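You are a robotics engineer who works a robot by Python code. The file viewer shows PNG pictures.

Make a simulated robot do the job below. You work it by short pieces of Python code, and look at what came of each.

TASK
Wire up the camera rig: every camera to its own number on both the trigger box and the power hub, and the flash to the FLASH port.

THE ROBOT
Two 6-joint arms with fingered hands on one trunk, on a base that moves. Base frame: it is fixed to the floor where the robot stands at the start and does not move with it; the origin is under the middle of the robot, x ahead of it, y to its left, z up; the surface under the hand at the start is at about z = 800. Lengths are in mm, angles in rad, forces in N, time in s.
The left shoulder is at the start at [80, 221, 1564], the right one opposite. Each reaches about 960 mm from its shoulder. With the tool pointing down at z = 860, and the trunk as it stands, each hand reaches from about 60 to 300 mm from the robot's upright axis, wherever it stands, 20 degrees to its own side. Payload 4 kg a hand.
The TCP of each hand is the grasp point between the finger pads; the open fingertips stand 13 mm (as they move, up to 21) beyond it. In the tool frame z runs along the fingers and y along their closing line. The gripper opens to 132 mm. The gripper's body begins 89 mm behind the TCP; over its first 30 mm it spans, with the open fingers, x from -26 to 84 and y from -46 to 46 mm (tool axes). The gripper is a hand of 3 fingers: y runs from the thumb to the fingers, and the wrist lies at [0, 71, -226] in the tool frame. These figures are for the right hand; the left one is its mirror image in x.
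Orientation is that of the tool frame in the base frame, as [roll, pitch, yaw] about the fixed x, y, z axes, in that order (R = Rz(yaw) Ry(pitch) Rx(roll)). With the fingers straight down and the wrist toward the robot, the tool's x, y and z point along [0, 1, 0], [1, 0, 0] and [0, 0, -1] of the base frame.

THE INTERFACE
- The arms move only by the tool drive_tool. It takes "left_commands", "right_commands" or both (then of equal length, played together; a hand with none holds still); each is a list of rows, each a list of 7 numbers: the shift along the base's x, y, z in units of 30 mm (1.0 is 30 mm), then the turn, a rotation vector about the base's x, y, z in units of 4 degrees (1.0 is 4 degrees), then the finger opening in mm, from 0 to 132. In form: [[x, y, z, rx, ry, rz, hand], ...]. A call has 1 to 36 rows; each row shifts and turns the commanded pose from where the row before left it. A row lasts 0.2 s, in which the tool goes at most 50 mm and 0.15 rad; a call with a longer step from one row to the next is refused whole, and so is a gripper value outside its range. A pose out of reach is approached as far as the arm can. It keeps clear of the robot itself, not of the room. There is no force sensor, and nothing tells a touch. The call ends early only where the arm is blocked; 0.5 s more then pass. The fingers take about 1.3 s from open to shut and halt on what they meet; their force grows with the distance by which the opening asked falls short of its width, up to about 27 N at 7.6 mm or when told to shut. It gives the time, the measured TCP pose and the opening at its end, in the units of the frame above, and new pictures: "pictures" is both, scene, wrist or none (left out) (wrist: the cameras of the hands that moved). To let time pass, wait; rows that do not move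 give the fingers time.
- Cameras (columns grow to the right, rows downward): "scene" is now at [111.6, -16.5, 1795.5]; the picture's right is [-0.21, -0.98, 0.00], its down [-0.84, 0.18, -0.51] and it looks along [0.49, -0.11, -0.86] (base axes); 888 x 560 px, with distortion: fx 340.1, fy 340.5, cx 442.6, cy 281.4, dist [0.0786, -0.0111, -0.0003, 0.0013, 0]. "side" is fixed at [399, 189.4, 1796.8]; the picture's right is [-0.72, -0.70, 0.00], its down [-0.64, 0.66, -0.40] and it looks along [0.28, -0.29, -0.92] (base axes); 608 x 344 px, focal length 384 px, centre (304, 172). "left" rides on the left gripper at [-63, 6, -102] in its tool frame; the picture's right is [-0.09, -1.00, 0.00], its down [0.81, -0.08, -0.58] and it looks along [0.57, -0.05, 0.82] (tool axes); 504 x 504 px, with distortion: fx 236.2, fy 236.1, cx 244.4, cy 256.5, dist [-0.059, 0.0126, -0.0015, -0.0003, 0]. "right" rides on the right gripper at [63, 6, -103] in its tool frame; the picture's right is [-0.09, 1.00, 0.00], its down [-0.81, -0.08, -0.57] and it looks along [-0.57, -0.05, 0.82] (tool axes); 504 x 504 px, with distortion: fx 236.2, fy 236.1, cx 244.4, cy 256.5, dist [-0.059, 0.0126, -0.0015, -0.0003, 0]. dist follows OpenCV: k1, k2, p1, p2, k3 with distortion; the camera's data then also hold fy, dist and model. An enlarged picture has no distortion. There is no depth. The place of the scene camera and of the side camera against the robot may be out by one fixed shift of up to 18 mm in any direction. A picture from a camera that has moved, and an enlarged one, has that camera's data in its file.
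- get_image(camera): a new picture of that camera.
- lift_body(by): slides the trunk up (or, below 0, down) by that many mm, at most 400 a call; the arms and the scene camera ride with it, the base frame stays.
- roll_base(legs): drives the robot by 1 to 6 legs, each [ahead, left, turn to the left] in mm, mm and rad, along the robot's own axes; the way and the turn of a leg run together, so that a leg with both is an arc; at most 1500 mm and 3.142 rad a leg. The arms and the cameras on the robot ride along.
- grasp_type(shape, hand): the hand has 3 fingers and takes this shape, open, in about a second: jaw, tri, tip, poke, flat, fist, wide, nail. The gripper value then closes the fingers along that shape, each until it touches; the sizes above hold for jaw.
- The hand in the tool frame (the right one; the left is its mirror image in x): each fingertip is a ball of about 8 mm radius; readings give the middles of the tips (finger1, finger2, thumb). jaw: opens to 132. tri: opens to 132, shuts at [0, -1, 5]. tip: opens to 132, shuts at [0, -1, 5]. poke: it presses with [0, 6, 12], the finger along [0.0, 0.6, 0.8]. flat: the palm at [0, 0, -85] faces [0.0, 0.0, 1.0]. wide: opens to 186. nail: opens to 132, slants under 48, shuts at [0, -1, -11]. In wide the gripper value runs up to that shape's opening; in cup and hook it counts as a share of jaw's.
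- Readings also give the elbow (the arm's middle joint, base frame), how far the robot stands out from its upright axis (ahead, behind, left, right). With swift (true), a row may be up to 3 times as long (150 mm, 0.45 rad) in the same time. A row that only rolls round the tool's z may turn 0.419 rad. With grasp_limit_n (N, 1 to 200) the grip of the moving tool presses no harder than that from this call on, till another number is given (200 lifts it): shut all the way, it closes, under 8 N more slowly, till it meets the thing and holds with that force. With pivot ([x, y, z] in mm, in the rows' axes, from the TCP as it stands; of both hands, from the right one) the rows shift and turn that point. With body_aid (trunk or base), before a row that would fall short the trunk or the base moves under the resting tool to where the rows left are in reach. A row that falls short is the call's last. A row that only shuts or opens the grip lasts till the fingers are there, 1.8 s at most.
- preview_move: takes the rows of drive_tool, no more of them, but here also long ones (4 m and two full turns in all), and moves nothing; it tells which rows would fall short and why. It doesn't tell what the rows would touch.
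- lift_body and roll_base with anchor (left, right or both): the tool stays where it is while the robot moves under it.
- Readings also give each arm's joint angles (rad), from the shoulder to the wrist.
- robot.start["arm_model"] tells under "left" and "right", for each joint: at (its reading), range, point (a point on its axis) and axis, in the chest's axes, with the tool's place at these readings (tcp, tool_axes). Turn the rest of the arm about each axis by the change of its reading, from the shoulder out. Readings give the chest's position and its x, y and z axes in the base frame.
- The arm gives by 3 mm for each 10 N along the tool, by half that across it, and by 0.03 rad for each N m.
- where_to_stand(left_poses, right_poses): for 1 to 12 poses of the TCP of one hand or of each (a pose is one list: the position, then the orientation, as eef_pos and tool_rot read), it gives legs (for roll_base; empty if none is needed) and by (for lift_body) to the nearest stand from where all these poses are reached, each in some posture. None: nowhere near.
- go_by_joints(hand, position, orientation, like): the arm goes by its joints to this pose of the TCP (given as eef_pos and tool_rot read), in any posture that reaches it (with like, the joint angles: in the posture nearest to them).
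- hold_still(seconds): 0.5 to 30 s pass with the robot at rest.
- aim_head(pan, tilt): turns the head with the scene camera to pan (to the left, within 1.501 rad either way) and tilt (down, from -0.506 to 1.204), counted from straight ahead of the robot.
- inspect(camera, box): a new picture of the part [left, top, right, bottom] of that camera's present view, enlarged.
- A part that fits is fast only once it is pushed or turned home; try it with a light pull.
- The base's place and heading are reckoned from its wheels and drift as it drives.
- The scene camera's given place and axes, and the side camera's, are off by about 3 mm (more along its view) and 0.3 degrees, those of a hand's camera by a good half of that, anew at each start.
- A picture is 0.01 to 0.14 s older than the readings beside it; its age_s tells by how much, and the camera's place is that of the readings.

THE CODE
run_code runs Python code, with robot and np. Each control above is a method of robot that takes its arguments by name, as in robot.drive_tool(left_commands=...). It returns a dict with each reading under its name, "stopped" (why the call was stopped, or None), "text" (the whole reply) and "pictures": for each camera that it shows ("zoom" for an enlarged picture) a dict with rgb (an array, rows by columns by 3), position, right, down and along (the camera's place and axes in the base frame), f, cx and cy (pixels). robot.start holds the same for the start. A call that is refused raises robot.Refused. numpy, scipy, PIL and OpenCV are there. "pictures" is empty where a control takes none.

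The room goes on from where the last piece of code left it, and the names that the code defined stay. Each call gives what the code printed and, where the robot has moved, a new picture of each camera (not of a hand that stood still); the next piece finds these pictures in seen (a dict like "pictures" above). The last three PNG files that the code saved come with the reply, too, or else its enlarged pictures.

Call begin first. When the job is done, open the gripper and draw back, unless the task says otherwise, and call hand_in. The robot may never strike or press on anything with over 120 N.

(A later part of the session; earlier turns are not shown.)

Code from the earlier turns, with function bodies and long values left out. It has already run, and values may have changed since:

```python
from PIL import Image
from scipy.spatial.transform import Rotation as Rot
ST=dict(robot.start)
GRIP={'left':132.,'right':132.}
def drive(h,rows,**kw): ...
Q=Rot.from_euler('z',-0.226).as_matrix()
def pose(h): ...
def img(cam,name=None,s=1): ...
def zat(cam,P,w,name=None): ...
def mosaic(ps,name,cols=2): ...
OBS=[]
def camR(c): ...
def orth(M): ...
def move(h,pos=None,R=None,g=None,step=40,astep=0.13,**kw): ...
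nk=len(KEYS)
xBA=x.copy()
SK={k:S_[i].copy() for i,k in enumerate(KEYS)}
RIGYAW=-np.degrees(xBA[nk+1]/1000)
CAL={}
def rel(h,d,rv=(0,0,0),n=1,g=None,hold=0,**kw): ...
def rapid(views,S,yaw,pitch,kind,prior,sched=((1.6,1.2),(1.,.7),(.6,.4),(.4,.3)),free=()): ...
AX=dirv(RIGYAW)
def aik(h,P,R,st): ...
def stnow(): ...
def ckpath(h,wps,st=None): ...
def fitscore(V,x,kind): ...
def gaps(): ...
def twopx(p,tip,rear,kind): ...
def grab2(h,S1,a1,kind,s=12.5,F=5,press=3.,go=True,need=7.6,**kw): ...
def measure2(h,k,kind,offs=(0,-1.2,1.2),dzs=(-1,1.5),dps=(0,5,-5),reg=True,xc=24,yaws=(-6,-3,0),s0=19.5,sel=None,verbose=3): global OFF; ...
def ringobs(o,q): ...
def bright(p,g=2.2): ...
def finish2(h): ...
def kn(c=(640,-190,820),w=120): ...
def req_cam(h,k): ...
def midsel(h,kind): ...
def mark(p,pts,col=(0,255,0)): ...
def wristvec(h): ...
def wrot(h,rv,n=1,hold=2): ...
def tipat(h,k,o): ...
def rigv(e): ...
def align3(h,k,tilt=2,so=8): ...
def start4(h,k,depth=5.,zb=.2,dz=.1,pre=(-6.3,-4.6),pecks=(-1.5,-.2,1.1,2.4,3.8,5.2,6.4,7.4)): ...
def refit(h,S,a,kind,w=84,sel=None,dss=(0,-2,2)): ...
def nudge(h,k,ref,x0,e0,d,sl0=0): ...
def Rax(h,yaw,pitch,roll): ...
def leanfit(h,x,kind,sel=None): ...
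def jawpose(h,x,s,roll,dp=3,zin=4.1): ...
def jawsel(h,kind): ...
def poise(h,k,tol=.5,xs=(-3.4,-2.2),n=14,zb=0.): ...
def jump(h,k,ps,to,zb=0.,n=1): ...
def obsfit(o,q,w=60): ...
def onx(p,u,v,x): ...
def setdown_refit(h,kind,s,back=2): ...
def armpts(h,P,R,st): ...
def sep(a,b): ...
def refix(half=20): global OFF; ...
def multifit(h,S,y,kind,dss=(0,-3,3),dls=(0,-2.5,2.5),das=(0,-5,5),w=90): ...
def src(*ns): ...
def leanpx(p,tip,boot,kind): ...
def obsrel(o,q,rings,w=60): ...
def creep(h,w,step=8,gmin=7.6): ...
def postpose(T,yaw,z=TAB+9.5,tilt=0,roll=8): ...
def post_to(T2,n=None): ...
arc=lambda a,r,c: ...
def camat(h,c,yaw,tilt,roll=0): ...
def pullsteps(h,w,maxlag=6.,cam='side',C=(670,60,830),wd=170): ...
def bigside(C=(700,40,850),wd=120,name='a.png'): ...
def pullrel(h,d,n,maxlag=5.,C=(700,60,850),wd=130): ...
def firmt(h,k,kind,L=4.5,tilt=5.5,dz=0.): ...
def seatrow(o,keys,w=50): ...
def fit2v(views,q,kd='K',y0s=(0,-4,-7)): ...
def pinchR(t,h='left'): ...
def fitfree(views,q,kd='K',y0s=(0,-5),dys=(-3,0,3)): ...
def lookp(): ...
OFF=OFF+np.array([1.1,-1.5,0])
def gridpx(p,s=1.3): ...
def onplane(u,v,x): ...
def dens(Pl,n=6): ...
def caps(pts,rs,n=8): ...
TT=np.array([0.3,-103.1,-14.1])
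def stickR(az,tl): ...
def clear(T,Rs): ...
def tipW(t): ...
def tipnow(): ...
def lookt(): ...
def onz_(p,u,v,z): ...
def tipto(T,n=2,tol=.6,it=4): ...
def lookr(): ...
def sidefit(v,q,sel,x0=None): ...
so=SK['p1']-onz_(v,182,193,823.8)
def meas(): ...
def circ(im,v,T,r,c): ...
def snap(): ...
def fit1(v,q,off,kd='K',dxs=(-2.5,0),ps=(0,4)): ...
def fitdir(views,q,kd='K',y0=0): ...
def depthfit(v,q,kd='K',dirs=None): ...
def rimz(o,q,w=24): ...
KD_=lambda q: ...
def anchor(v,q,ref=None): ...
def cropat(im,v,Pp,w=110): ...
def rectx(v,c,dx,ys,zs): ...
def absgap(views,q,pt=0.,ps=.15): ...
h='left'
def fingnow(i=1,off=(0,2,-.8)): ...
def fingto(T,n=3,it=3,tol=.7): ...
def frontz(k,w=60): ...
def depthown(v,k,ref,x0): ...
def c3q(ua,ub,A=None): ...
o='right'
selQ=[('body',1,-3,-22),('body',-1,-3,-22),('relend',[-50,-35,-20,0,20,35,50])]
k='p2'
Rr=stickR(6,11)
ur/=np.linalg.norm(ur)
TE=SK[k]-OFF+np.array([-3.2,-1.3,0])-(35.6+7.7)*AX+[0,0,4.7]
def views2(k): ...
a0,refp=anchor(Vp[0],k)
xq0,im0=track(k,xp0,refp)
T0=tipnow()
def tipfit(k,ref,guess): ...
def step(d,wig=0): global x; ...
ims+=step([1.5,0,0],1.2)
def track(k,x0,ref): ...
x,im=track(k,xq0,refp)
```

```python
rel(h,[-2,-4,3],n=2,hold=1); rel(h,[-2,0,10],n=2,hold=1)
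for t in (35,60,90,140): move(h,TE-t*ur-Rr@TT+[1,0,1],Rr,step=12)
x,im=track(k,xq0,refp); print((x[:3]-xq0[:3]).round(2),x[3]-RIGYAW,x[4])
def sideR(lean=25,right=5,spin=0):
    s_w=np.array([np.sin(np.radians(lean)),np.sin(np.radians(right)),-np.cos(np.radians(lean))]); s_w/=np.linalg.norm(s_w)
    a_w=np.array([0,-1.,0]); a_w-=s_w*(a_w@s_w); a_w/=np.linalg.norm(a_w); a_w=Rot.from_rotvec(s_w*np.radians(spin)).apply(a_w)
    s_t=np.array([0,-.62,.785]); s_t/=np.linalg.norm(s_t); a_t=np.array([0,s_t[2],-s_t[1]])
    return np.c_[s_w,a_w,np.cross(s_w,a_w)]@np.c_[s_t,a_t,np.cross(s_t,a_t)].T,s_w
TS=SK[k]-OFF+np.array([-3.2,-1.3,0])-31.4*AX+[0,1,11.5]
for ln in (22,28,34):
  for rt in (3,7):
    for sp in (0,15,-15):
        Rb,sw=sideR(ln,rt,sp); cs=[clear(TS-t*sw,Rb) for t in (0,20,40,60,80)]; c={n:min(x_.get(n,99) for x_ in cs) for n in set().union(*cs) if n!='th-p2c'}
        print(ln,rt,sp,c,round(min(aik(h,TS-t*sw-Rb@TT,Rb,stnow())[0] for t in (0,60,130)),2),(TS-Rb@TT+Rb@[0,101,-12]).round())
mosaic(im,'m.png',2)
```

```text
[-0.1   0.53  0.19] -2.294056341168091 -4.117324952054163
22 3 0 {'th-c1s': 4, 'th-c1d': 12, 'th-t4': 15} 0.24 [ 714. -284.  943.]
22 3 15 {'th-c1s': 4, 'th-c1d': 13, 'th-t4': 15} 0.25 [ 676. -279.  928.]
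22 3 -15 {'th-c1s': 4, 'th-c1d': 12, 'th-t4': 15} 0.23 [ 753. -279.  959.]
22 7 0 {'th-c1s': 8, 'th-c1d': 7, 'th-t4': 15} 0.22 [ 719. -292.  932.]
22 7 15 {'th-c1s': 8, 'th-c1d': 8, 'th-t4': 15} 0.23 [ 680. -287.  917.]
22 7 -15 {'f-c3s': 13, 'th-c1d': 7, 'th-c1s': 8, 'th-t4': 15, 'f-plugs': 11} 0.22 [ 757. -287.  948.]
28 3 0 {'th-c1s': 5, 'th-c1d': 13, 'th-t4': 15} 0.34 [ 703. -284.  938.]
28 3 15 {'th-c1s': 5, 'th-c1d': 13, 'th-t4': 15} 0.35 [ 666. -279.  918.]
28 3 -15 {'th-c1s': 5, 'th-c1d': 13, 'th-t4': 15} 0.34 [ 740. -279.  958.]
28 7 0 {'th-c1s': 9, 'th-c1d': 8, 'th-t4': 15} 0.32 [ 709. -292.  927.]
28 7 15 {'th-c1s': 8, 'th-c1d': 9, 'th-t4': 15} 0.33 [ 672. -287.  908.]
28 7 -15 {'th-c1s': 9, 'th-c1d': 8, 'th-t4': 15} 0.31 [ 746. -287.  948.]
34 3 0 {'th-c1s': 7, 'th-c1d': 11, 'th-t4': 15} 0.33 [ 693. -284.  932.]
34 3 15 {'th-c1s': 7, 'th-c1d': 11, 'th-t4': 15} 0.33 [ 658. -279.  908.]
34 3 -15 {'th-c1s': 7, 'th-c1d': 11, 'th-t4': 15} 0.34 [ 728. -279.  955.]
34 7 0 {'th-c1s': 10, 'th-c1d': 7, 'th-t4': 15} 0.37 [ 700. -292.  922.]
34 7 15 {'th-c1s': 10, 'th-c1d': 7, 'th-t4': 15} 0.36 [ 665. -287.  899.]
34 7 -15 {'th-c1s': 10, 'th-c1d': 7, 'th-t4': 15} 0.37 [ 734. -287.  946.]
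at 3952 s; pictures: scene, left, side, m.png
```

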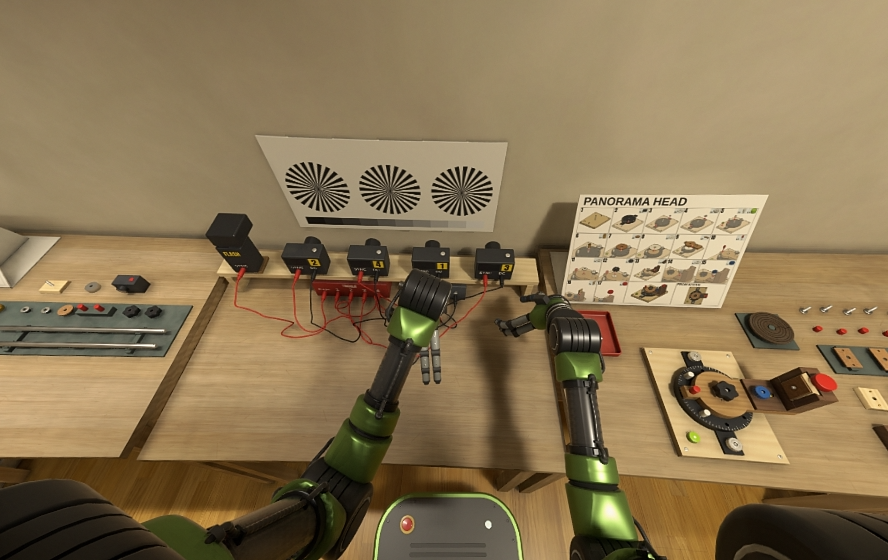

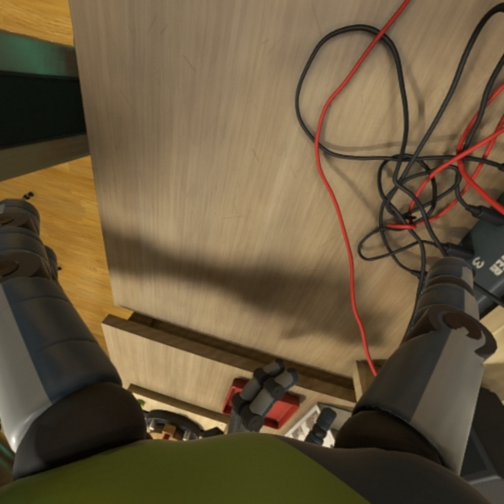

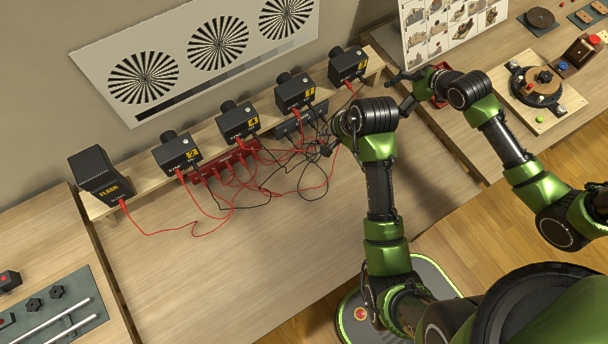

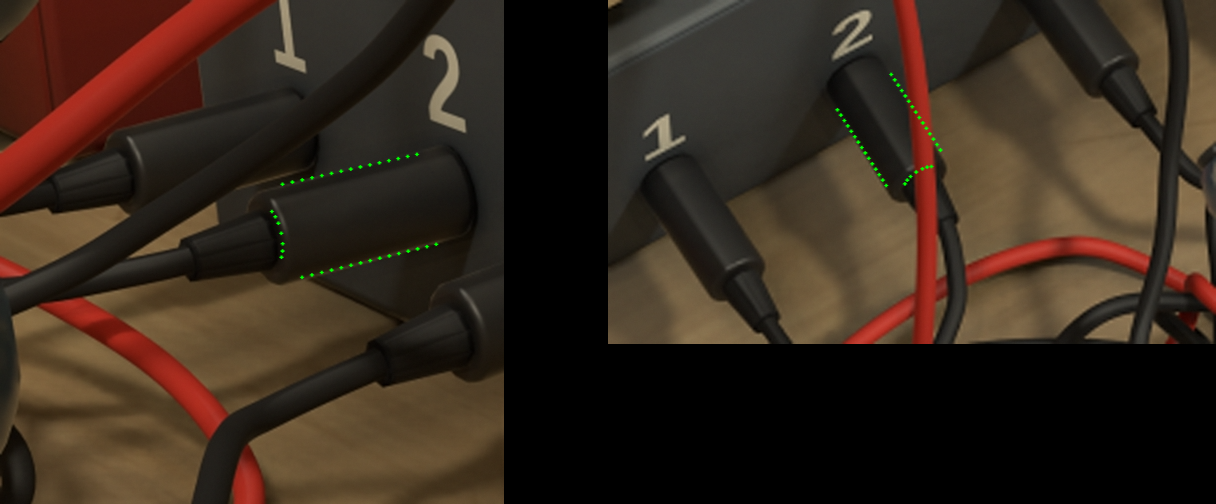

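```python
Rb,sw=sideR(29,6,-6)
po,Ro=pose(o); move(o,po+[-10,-60,0],Ro)
w1=(TS-150*sw-Rb@TT,Rb); print(w1[0],ckpath(h,[w1])[0])
move(h,*w1,step=20,astep=.1)
move(h,TS-90*sw-Rb@TT,Rb,step=14)
move(o,po,Ro,step=20)
for t in (55,28): move(h,TS-t*sw-Rb@TT,Rb,step=10)
tipto(TS+[-2.5,0,6],n=3,it=2,tol=1)
x,im=track(k,xq0,refp); print((x[:3]-xq0[:3]).round(2),x[3]-RIGYAW,x[4])
A=[anchor(v,k,refp)[0] for v in views2(k)]
NOM=xq0[:3]; Tm=NOM-31.4*AX+[0,1,11.5]+(tipnow()-TS)
for i in (0,1): circ(im[i],A[i],Tm,8.3,(0,255,255))
mosaic(im+[img(h),zat('side',SK[k]-so-40*AX+[0,0,40],90)],'m.png',2)
```

```text
[ 672.93 -226.48 1008.03] 0.28
tip err [ 0.4  -0.17  0.62] [-0.8, -102.2, -13.7]
[0.13 0.5  0.14] -2.8220195714915195 -4.851726665694972
Traceback (most recent call last):
  File "code527", line 7, in tipnow
    z=zoom(h,[200,200,300,300]); return z['tp']+z['tR']@np.array(ST['left_fingertips'][2])
  File "code13", line 30, in zoom
    r=robot.inspect(camera=cam,box=[int(round(b)) for b in box]); p=G(r['pictures']['zoom'],cam)
                                                                    ~^^^^^^^^^^^^^^^^^^^^^^^^^^^
  File "code31", line 9, in G
    tp,tR=viewpose(p,cam); p['tp'],p['tR']=tp,tR; p['position']=tp+tR@CAL[cam]['position']
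          ~~~~~~~~^^^^^^^
  File "code29", line 4, in viewpose
    Rn=camR(NOM[h]); R1=orth(camR(c))@Rn.T; Rt=orth(R1+c['tR'])
            ~~~^^^
IndexError: only integers, slices (`:`), ellipsis (`...`), numpy.newaxis (`None`) and integer or boolean arrays are valid indices
at 3963 s; pictures: scene, left, side, 6649_zoom.png, 6651_zoom.png, 6652_zoom.png
```

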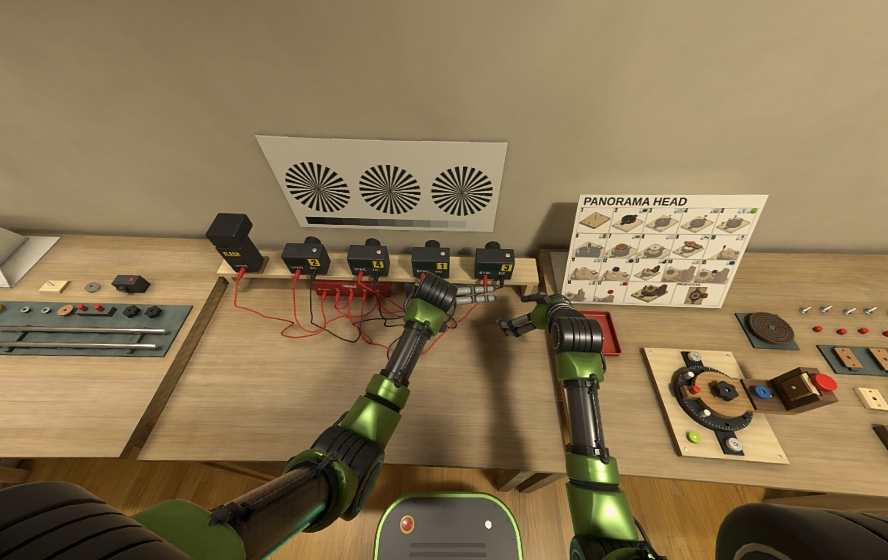

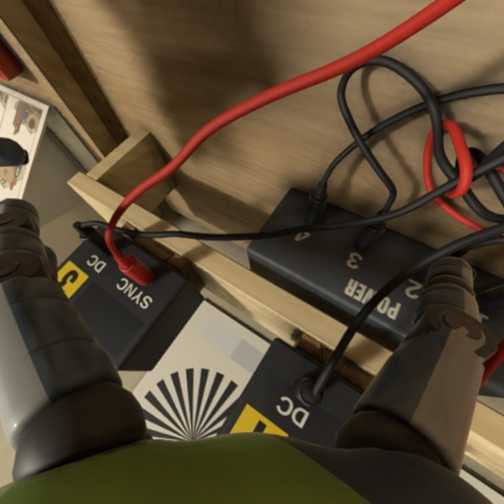

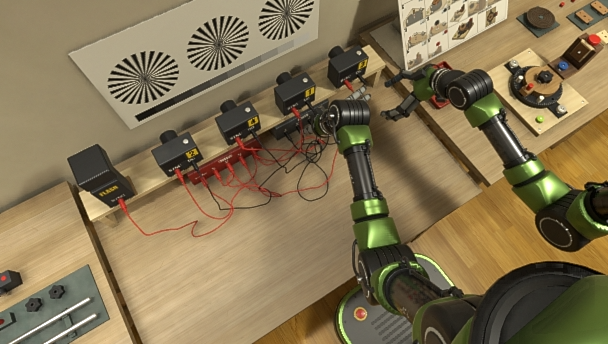

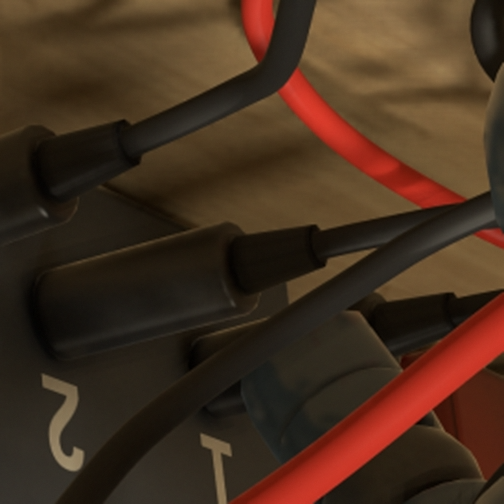

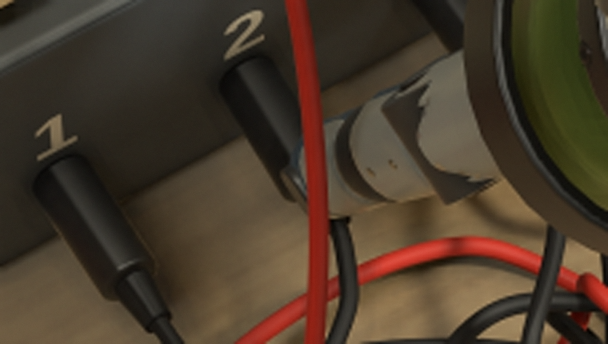

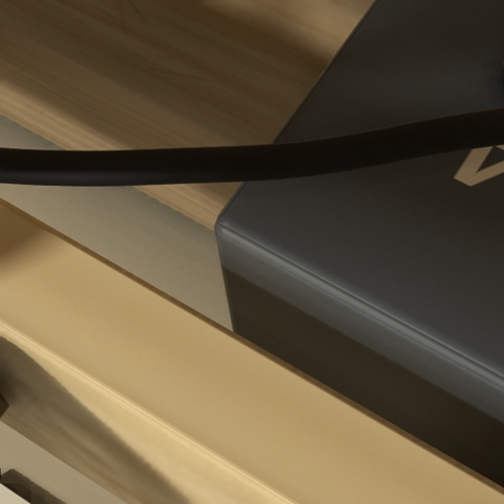

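```python
NOM={}
for hh in('left','right'):
    seen_=set(); L_=[]
    for ob in OBS:
        if ob['h']==hh and ob['view'] not in seen_: seen_.add(ob['view']); L_.append(ob['cam'])
    Rm=orth(np.mean([c['tR'].T@camR(c) for c in L_],0)); pm=np.mean([c['tR'].T@(c['position']-c['tp']) for c in L_],0)
    NOM[hh]=dict(position=pm,right=Rm[:,0],down=Rm[:,1],along=Rm[:,2]); mm=xBA[nk+5:nk+11] if hh=='left' else xBA[nk+11:nk+17]
    print(hh,pm,CAL[hh]['position']-mm[:3])
print(tipnow()-(TS+[-2.5,0,6]))
x,im=track(k,xq0,refp); print((x[:3]-xq0[:3]).round(2),x[3]-RIGYAW,x[4])
A=[anchor(v,k,refp)[0] for v in views2(k)]
Tm=xq0[:3]-31.4*AX+[0,1,11.5]+(tipnow()-TS)
for i in (0,1): circ(im[i],A[i],Tm,8.3,(0,255,255))
mosaic(im+[zat(h,TS,90),zat('side',SK[k]-so-40*AX+[0,0,40],90)],'m.png',2)
```

```text
left [ -62.14    6.74 -102.77] [ -62.14    6.74 -102.77]
right [  63.2     5.1  -102.84] [  63.2     5.1  -102.84]
[ 0.4  -0.17  0.62]
[0.06 0.51 0.14] -2.8452942542236697 -4.767927366821747
at 3963 s; pictures: m.png
```

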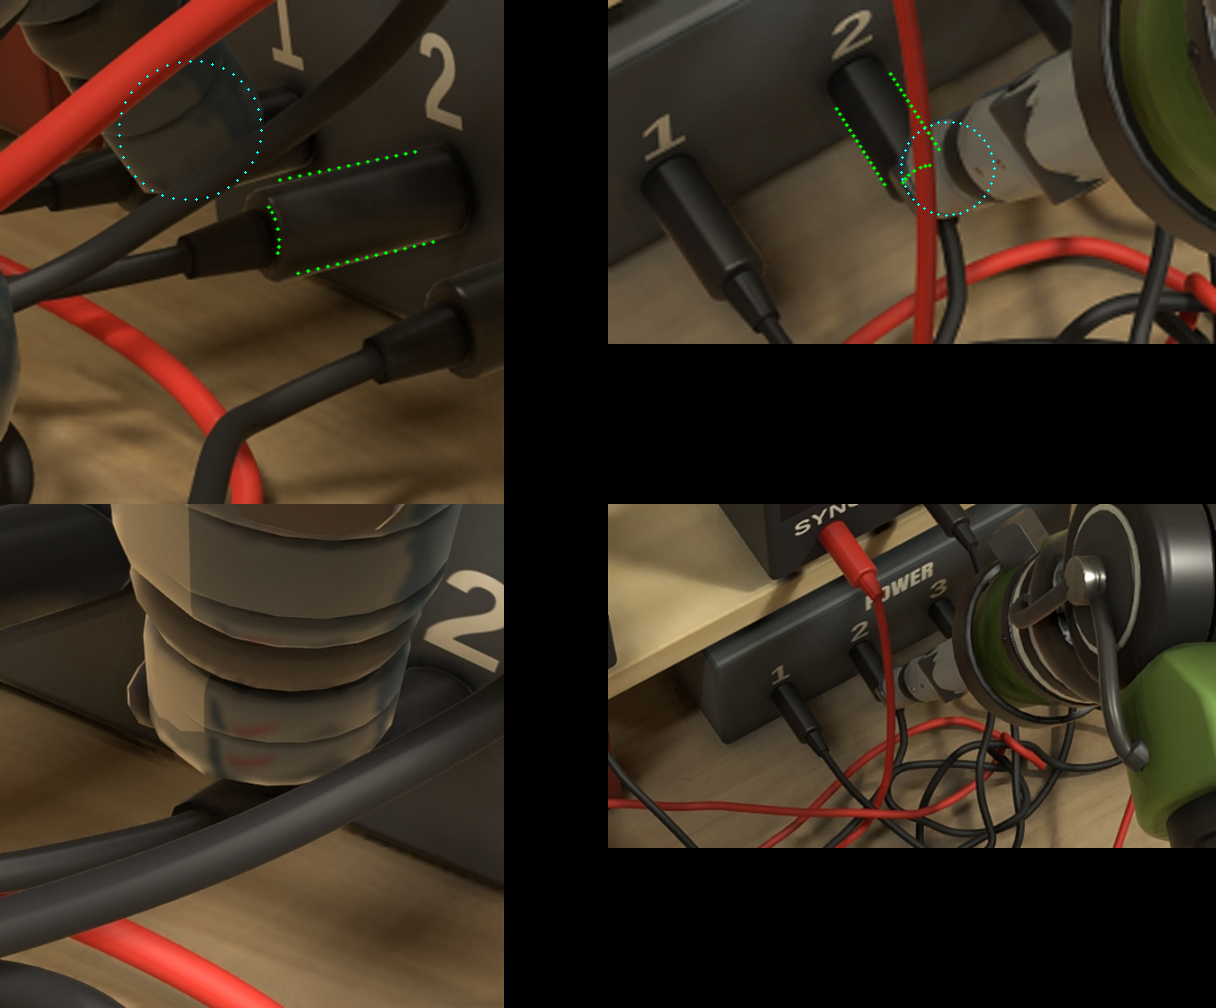

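```python
def step(d,wig=0,wv=(0,1,0)):
    global x
    rel(h,d,n=2,hold=1 if wig else 3)
    if wig:
        ds=[np.array(wv)*wig*f_ for f_ in (-1,0,2,0,-2,0,1,0,0,0)]
        drive(h,[list(map(float,np.r_[Q@e/30,0,0,0,GRIP[h]])) for e in ds])
    x,im=track(k,xq0,refp); print('tip',(tipnow()-TS+[0,1,11.5]).round(1),'plug',(x[:3]-xq0[:3]).round(2),'yaw %.1f pitch %.1f'%(x[3]-RIGYAW,x[4])); return im
ims=[]
for d in ([.8,2,-4],[.2,-1.2,-1.5],[.2,-1.2,-1.3]):
    ims+=step(d)
    if x[4]>-1: break
mosaic(ims[0::2]+[i[:,:504] for i in ims[1::2]],'m.png',len(ims)//2)
```

```text
tip [-1.5  2.8 14.4] plug [-0.76  1.   -0.03] yaw 1.2 pitch -6.2
tip [-1.   1.5 12.6] plug [-0.22  0.5   0.38] yaw -3.0 pitch -1.8
tip [-0.3  0.4 11.2] plug [-0.3   0.5   0.29] yaw -2.8 pitch -1.2
at 3966 s; pictures: scene, left, side, m.png
```

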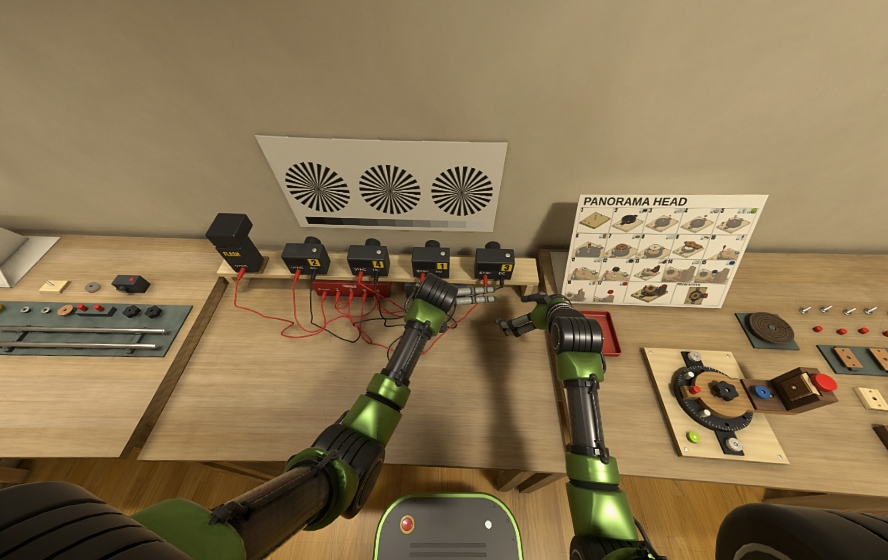

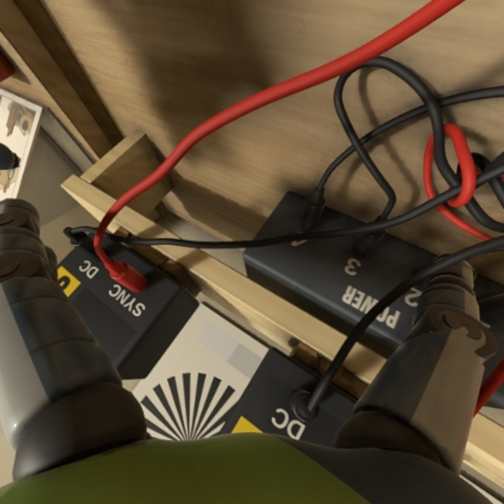

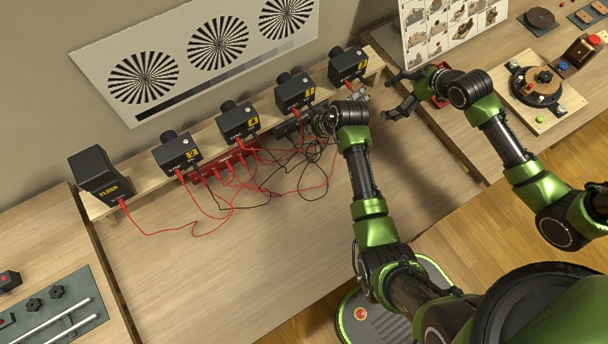

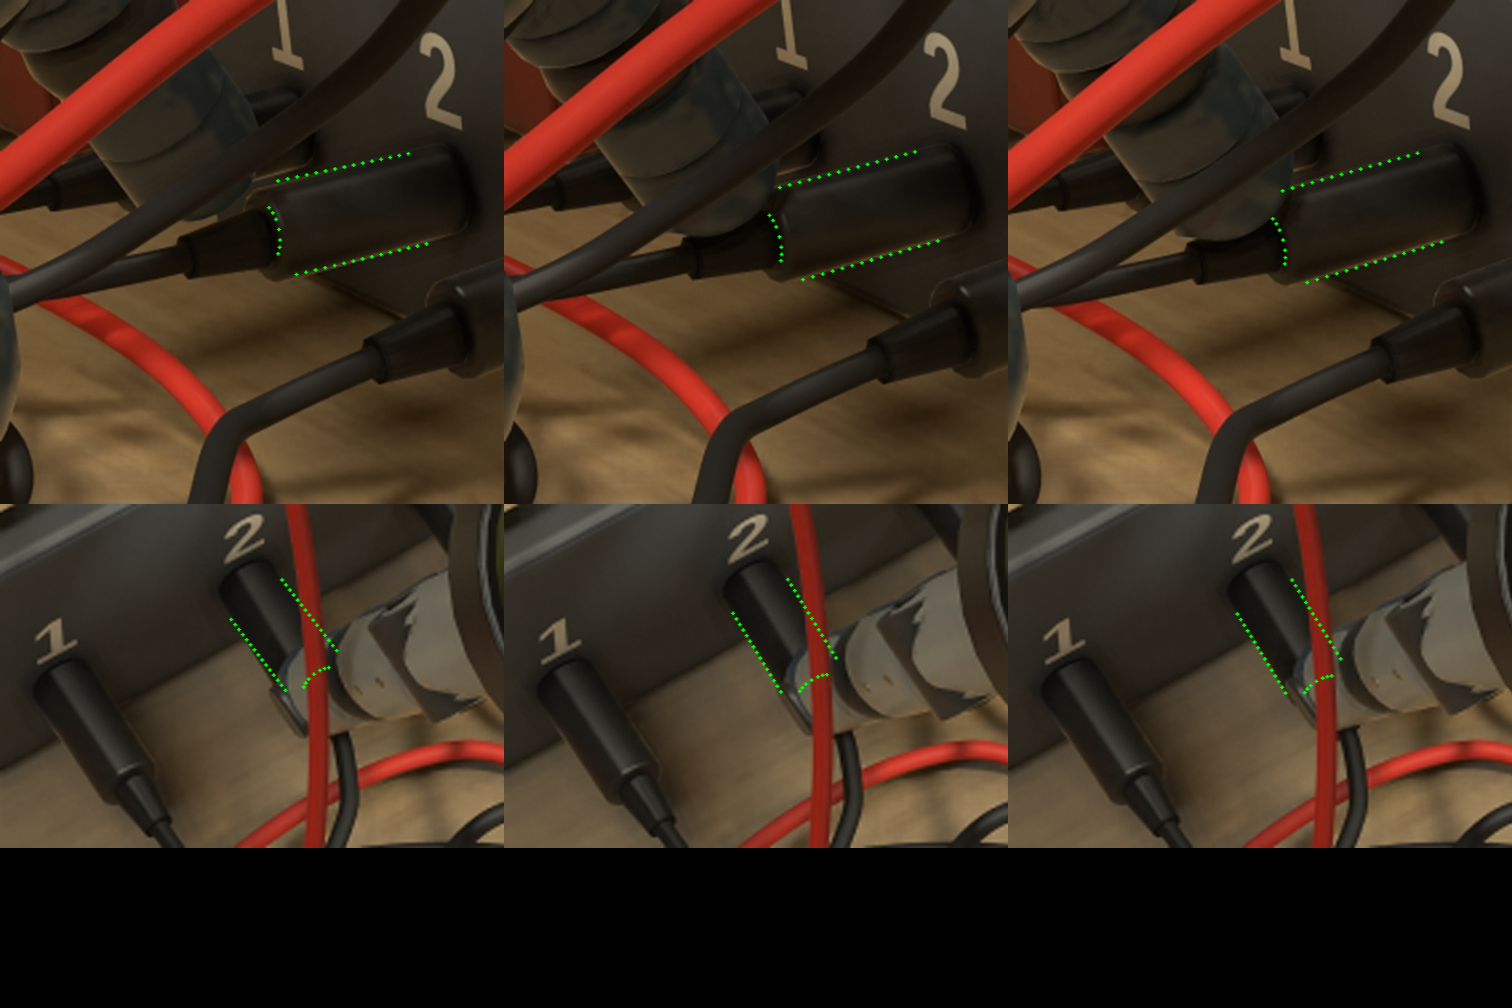

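```python
ims=[]
for d,wg in (([1.2,-1.2,0],0),([1.3,-.5,0],1.2),([1.3,0,0.2],1.2)):
    ims+=step(d,wg)
    if x[4]>3 or abs(x[3]-RIGYAW)>4.5 or x[0]-xq0[0]>1.2: break
mosaic(ims[0::2]+[i[:,:504] for i in ims[1::2]],'m.png',len(ims)//2)
```

```text
tip [ 0.2 -2.2 11.2] plug [-0.11  0.37 -0.03] yaw -3.1 pitch -2.7
tip [ 3.4 -0.3 12.6] plug [-0.14  0.27  0.1 ] yaw -0.9 pitch 1.2
tip [ 5.4 -2.  11.8] plug [-0.32  0.38 -0.08] yaw -0.1 pitch 0.6
at 3973 s; pictures: scene, left, side, m.png
```

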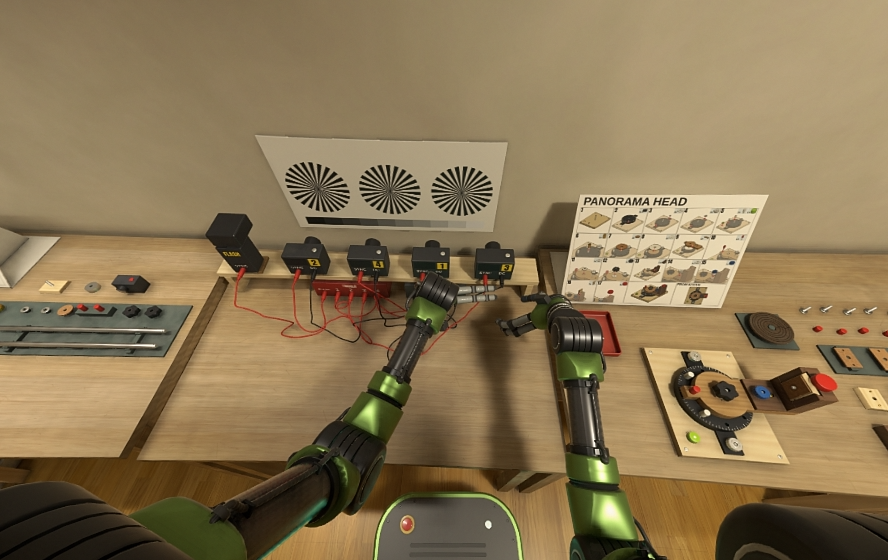

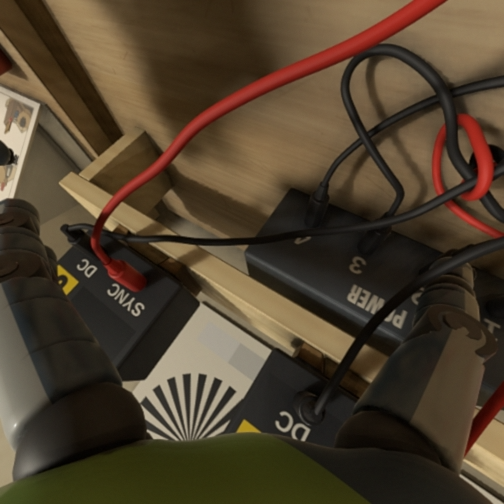

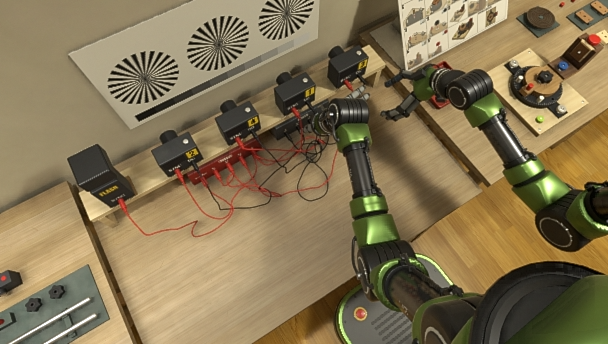

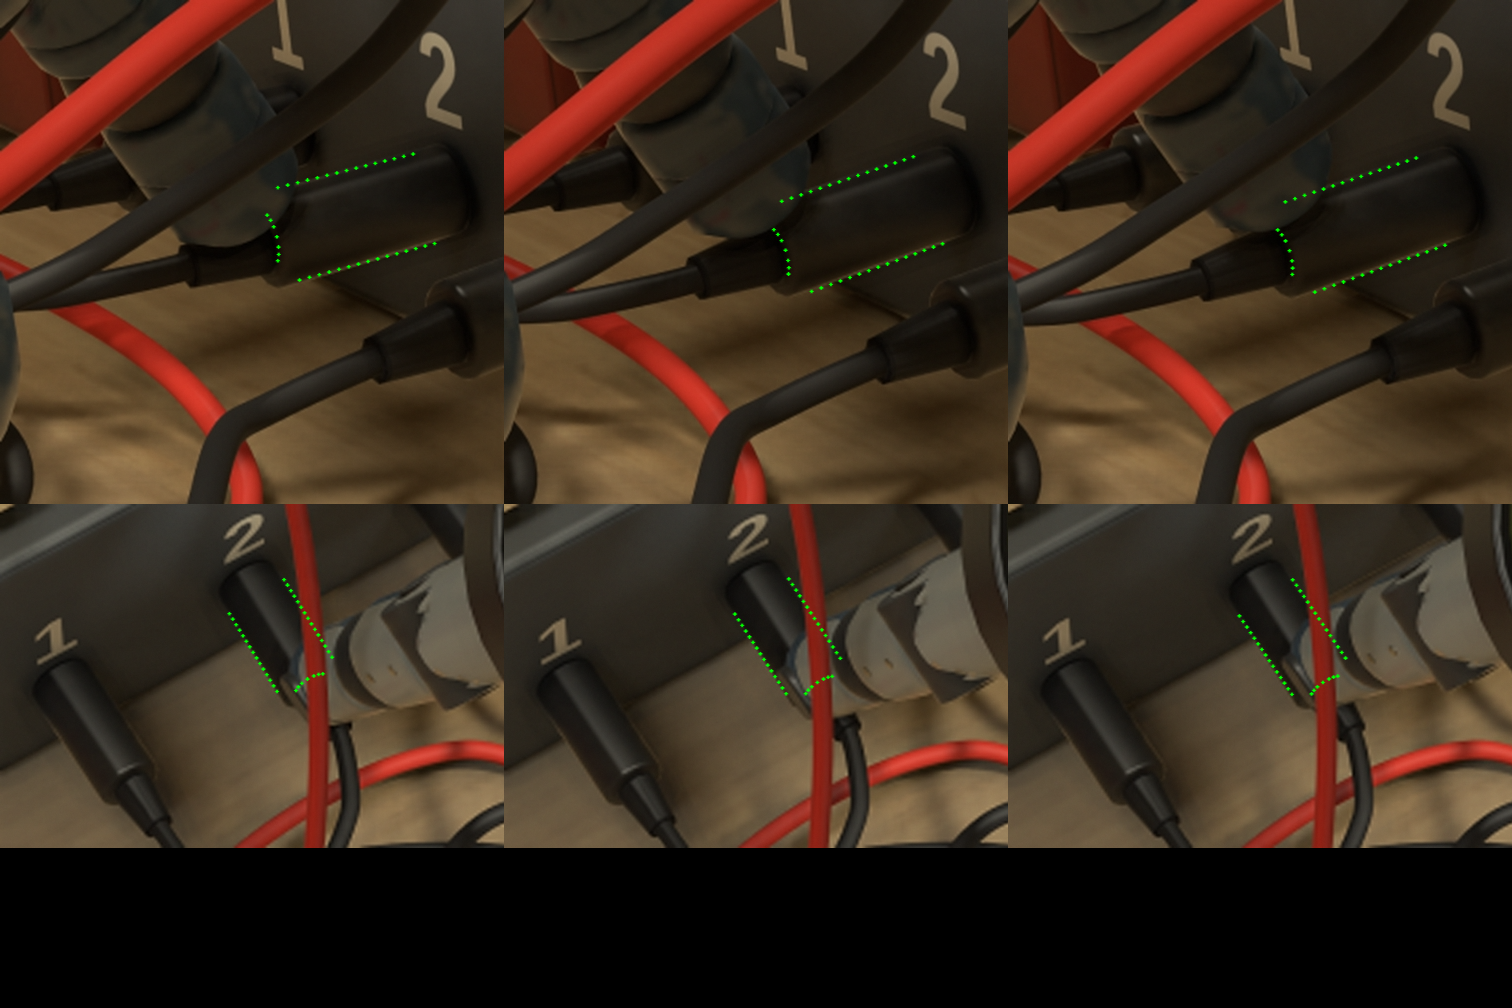

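```python
def tiprel(): return tipnow()-TS+[0,1,11.5]-[-4.2,0,0]   # relative to the relief's end at its nominal place
rel(h,[-3,0,3],n=2,hold=1); rel(h,[-12,0,0],n=3,hold=3); print(tiprel())
d=np.array([-11,-1.2,9.5])-tiprel(); ims=step(d); print(tiprel())
ims+=step([0,0,-3]); print(tiprel()); ims+=step([0,0,-2.7]); print(tiprel())
A=[anchor(v,k,refp)[0] for v in views2(k)]; Tm=xq0[:3]-35.6*AX+tiprel()
for i in (0,1): circ(ims[4+i],A[i],Tm,8.3,(0,255,255))
mosaic(ims[0::2]+[i[:,:504] for i in ims[1::2]],'m.png',len(ims)//2)
```

```text
[-4.83  0.07 14.92]
tip [-15.7  -1.2   9. ] plug [-0.75  0.12  0.12] yaw -2.6 pitch 1.7
[-11.46  -1.21   8.97]
tip [-15.7  -1.8   6.1] plug [-0.22  0.24  0.1 ] yaw -1.8 pitch 1.5
[-11.47  -1.8    6.06]
tip [-17.2  -2.    4.6] plug [-0.3   0.26  0.12] yaw -0.9 pitch 1.1
[-13.02  -1.99   4.6 ]
at 3979 s; pictures: scene, left, side, m.png
```

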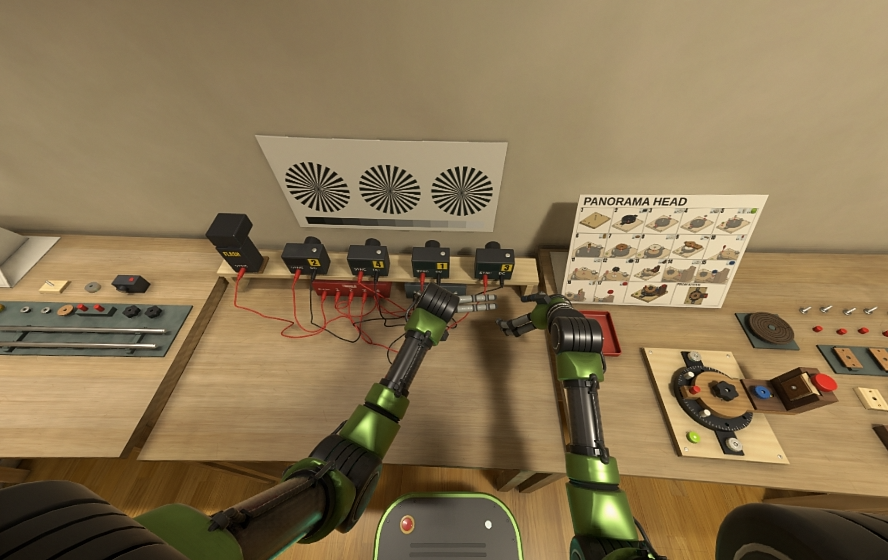

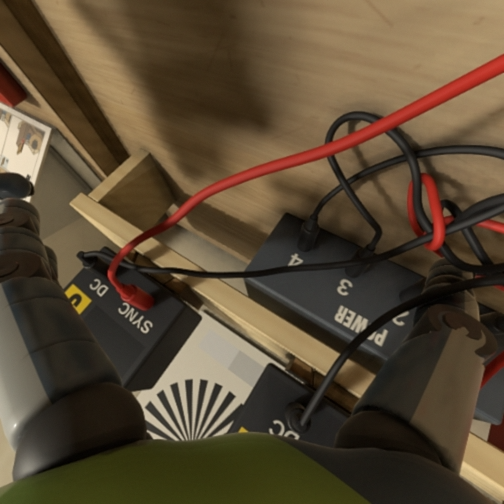

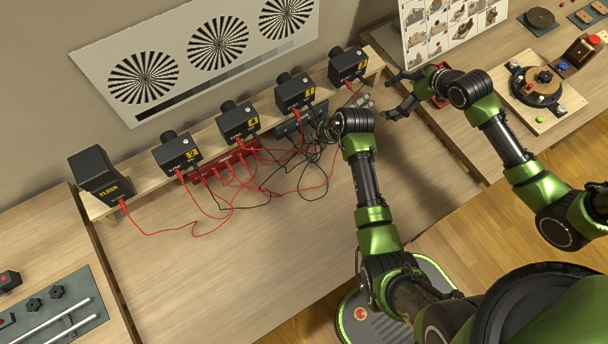

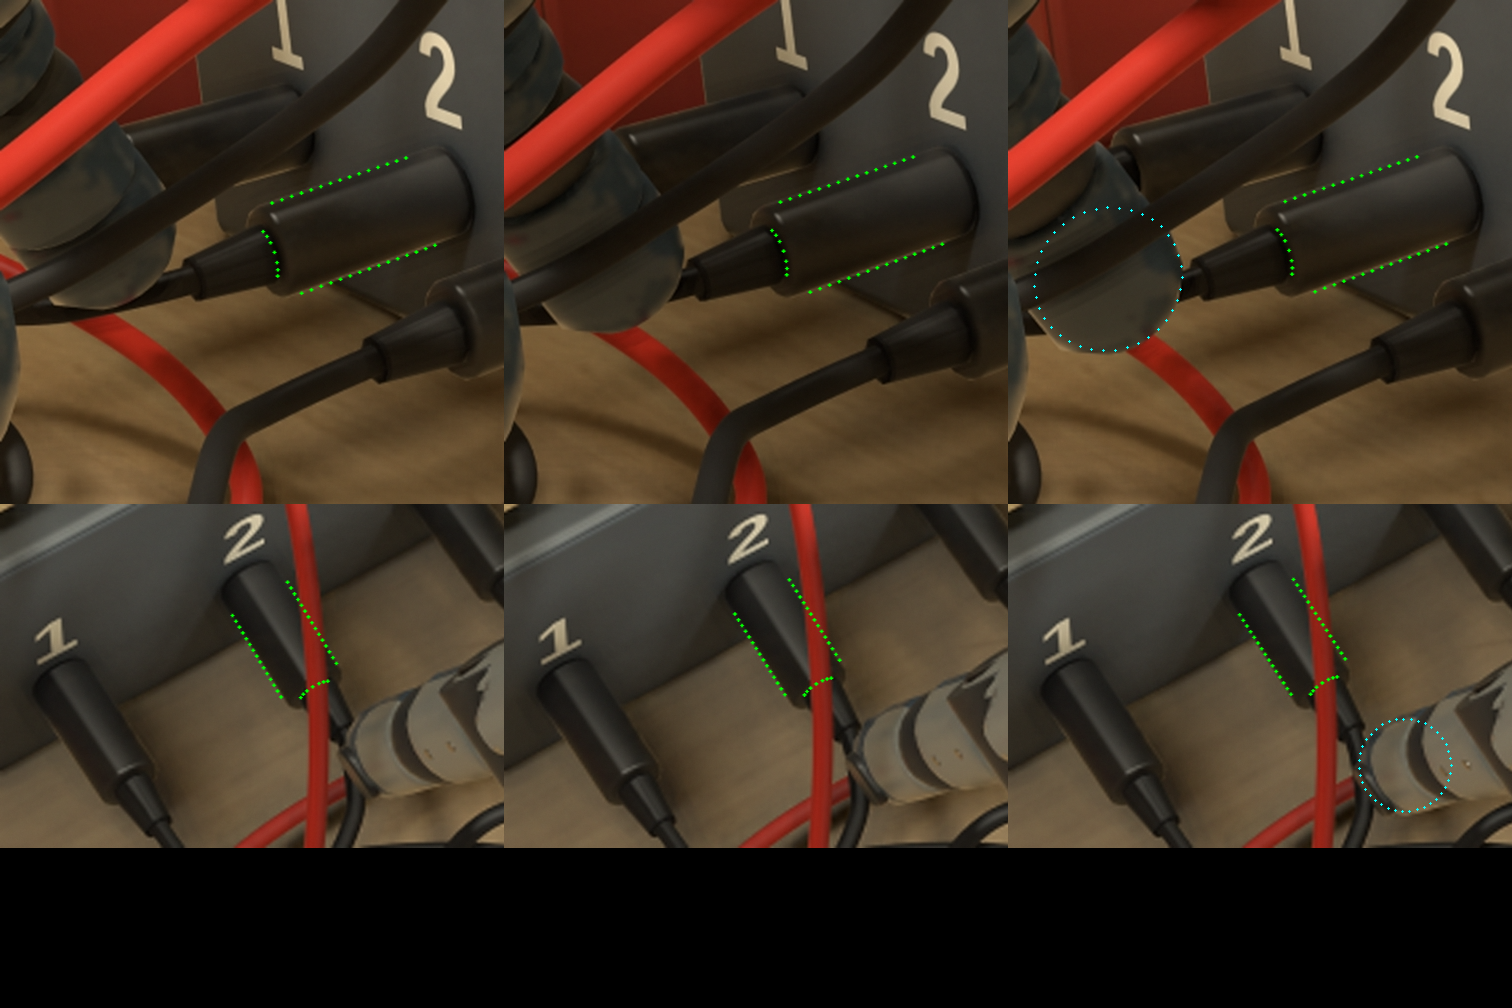

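```python
ims=[]
for d in ([1.5,1.4,-2.4],[2,0,0],[1.5,0,0.1],[1.5,0,0.2]):
    ims+=step(d); print('   rel',tiprel().round(1),ST['left_fingertips'][2])
    if abs(x[4])>4 or abs(x[3]-RIGYAW)>4 or x[0]-xq0[0]>1.2: break
mosaic(ims[0::2]+[i[:,:504] for i in ims[1::2]],'m.png',len(ims)//2); im_=Image.open('m.png'); im_.resize((int(im_.width*.94),int(im_.height*.94))).save('m.png')
```

```text
tip [-14.7  -0.1   2.5] plug [-0.22  0.25 -0.1 ] yaw -2.2 pitch 2.3
   rel [-10.5  -0.1   2.5] [0.4, -103.7, -14.6]
tip [-14.1   0.5   1.4] plug [-0.23  0.28 -0.15] yaw -2.9 pitch 1.9
   rel [-9.9  0.5  1.4] [0.4, -103.7, -14.6]
tip [-12.7   0.6   1. ] plug [-0.19  0.26 -0.16] yaw -2.9 pitch 1.8
   rel [-8.5  0.6  1. ] [0.4, -103.7, -14.6]
tip [-13.2   1.3   1. ] plug [-0.22  0.24 -0.15] yaw -2.8 pitch 2.0
   rel [-9.   1.3  1. ] [0.4, -103.7, -14.6]
at 3984 s; pictures: scene, left, side, m.png
```

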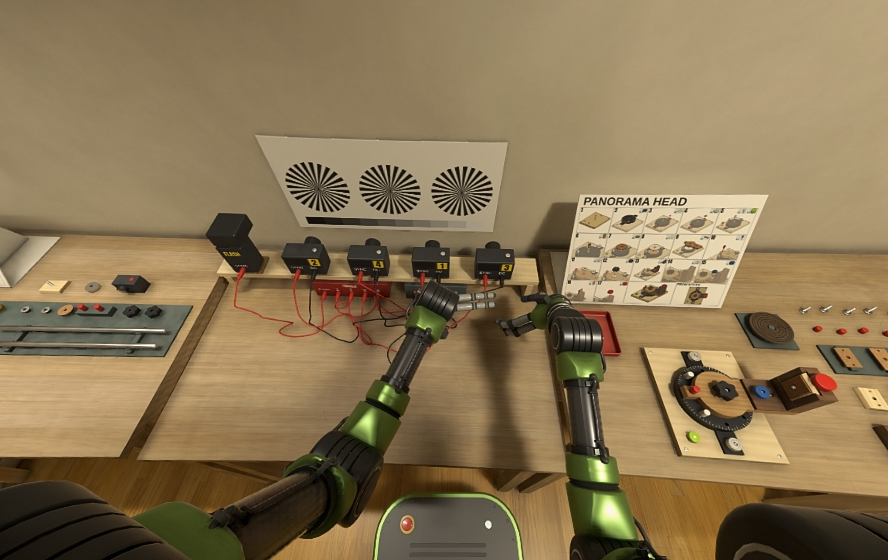

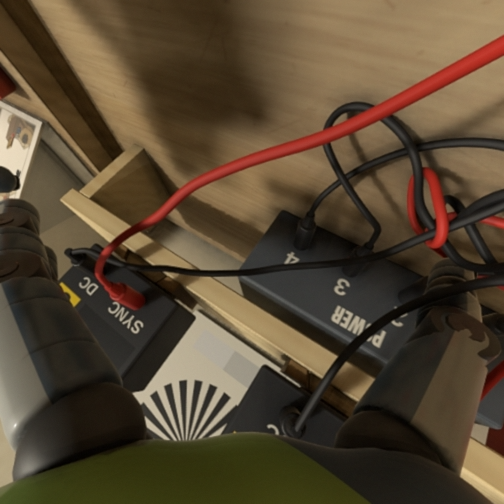

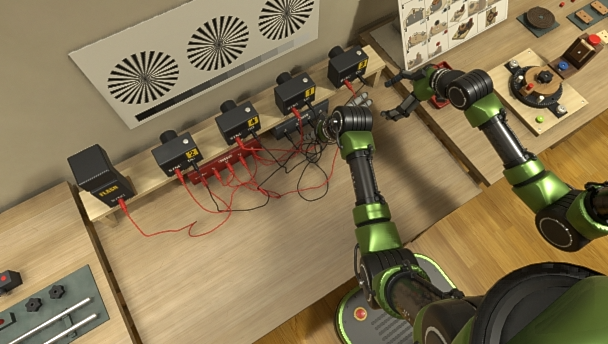

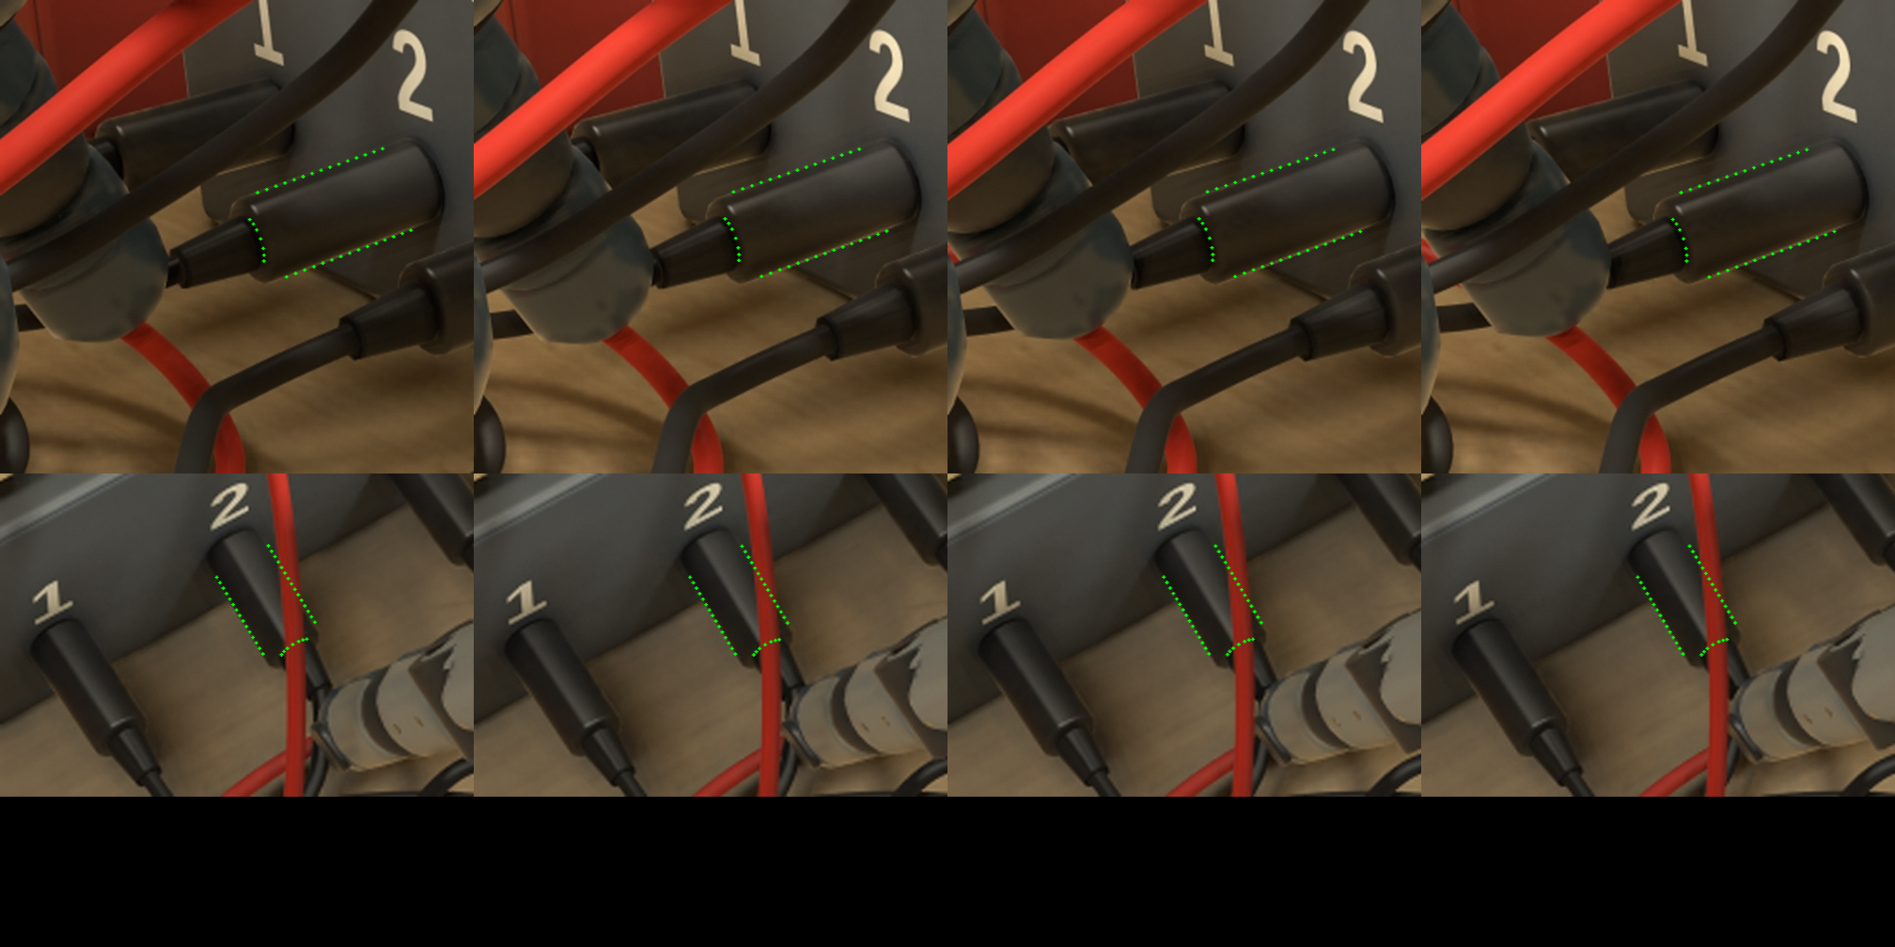

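```python
ims=[]
for d in ([1.,-1.3,1.0],[1.3,-.6,0.5],[1.3,0,0.3]):
    ims+=step(d); print('   rel',tiprel().round(1),ST['left_fingertips'][2])
    if abs(x[4])>4 or abs(x[3]-RIGYAW)>4.2 or x[0]-xq0[0]>1.2: break
mosaic(ims[0::2]+[i[:,:504] for i in ims[1::2]],'m.png',len(ims)//2)
```

```text
tip [-10.3  -0.5   4.5] plug [-0.15  0.2  -0.04] yaw -2.3 pitch 2.6
   rel [-6.1 -0.5  4.5] [0.4, -103.7, -14.6]
tip [-9.2  0.1  3.1] plug [-0.23  0.2  -0.09] yaw -2.4 pitch 2.3
   rel [-5.   0.1  3.1] [0.4, -103.7, -14.6]
tip [-8.6 -4.1  4.2] plug [ 0.03  0.45 -0.19] yaw -4.1 pitch 4.0
   rel [-4.4 -4.1  4.2] [-0.8, -101.9, -14.0]
at 3987 s; pictures: scene, left, side, m.png
```

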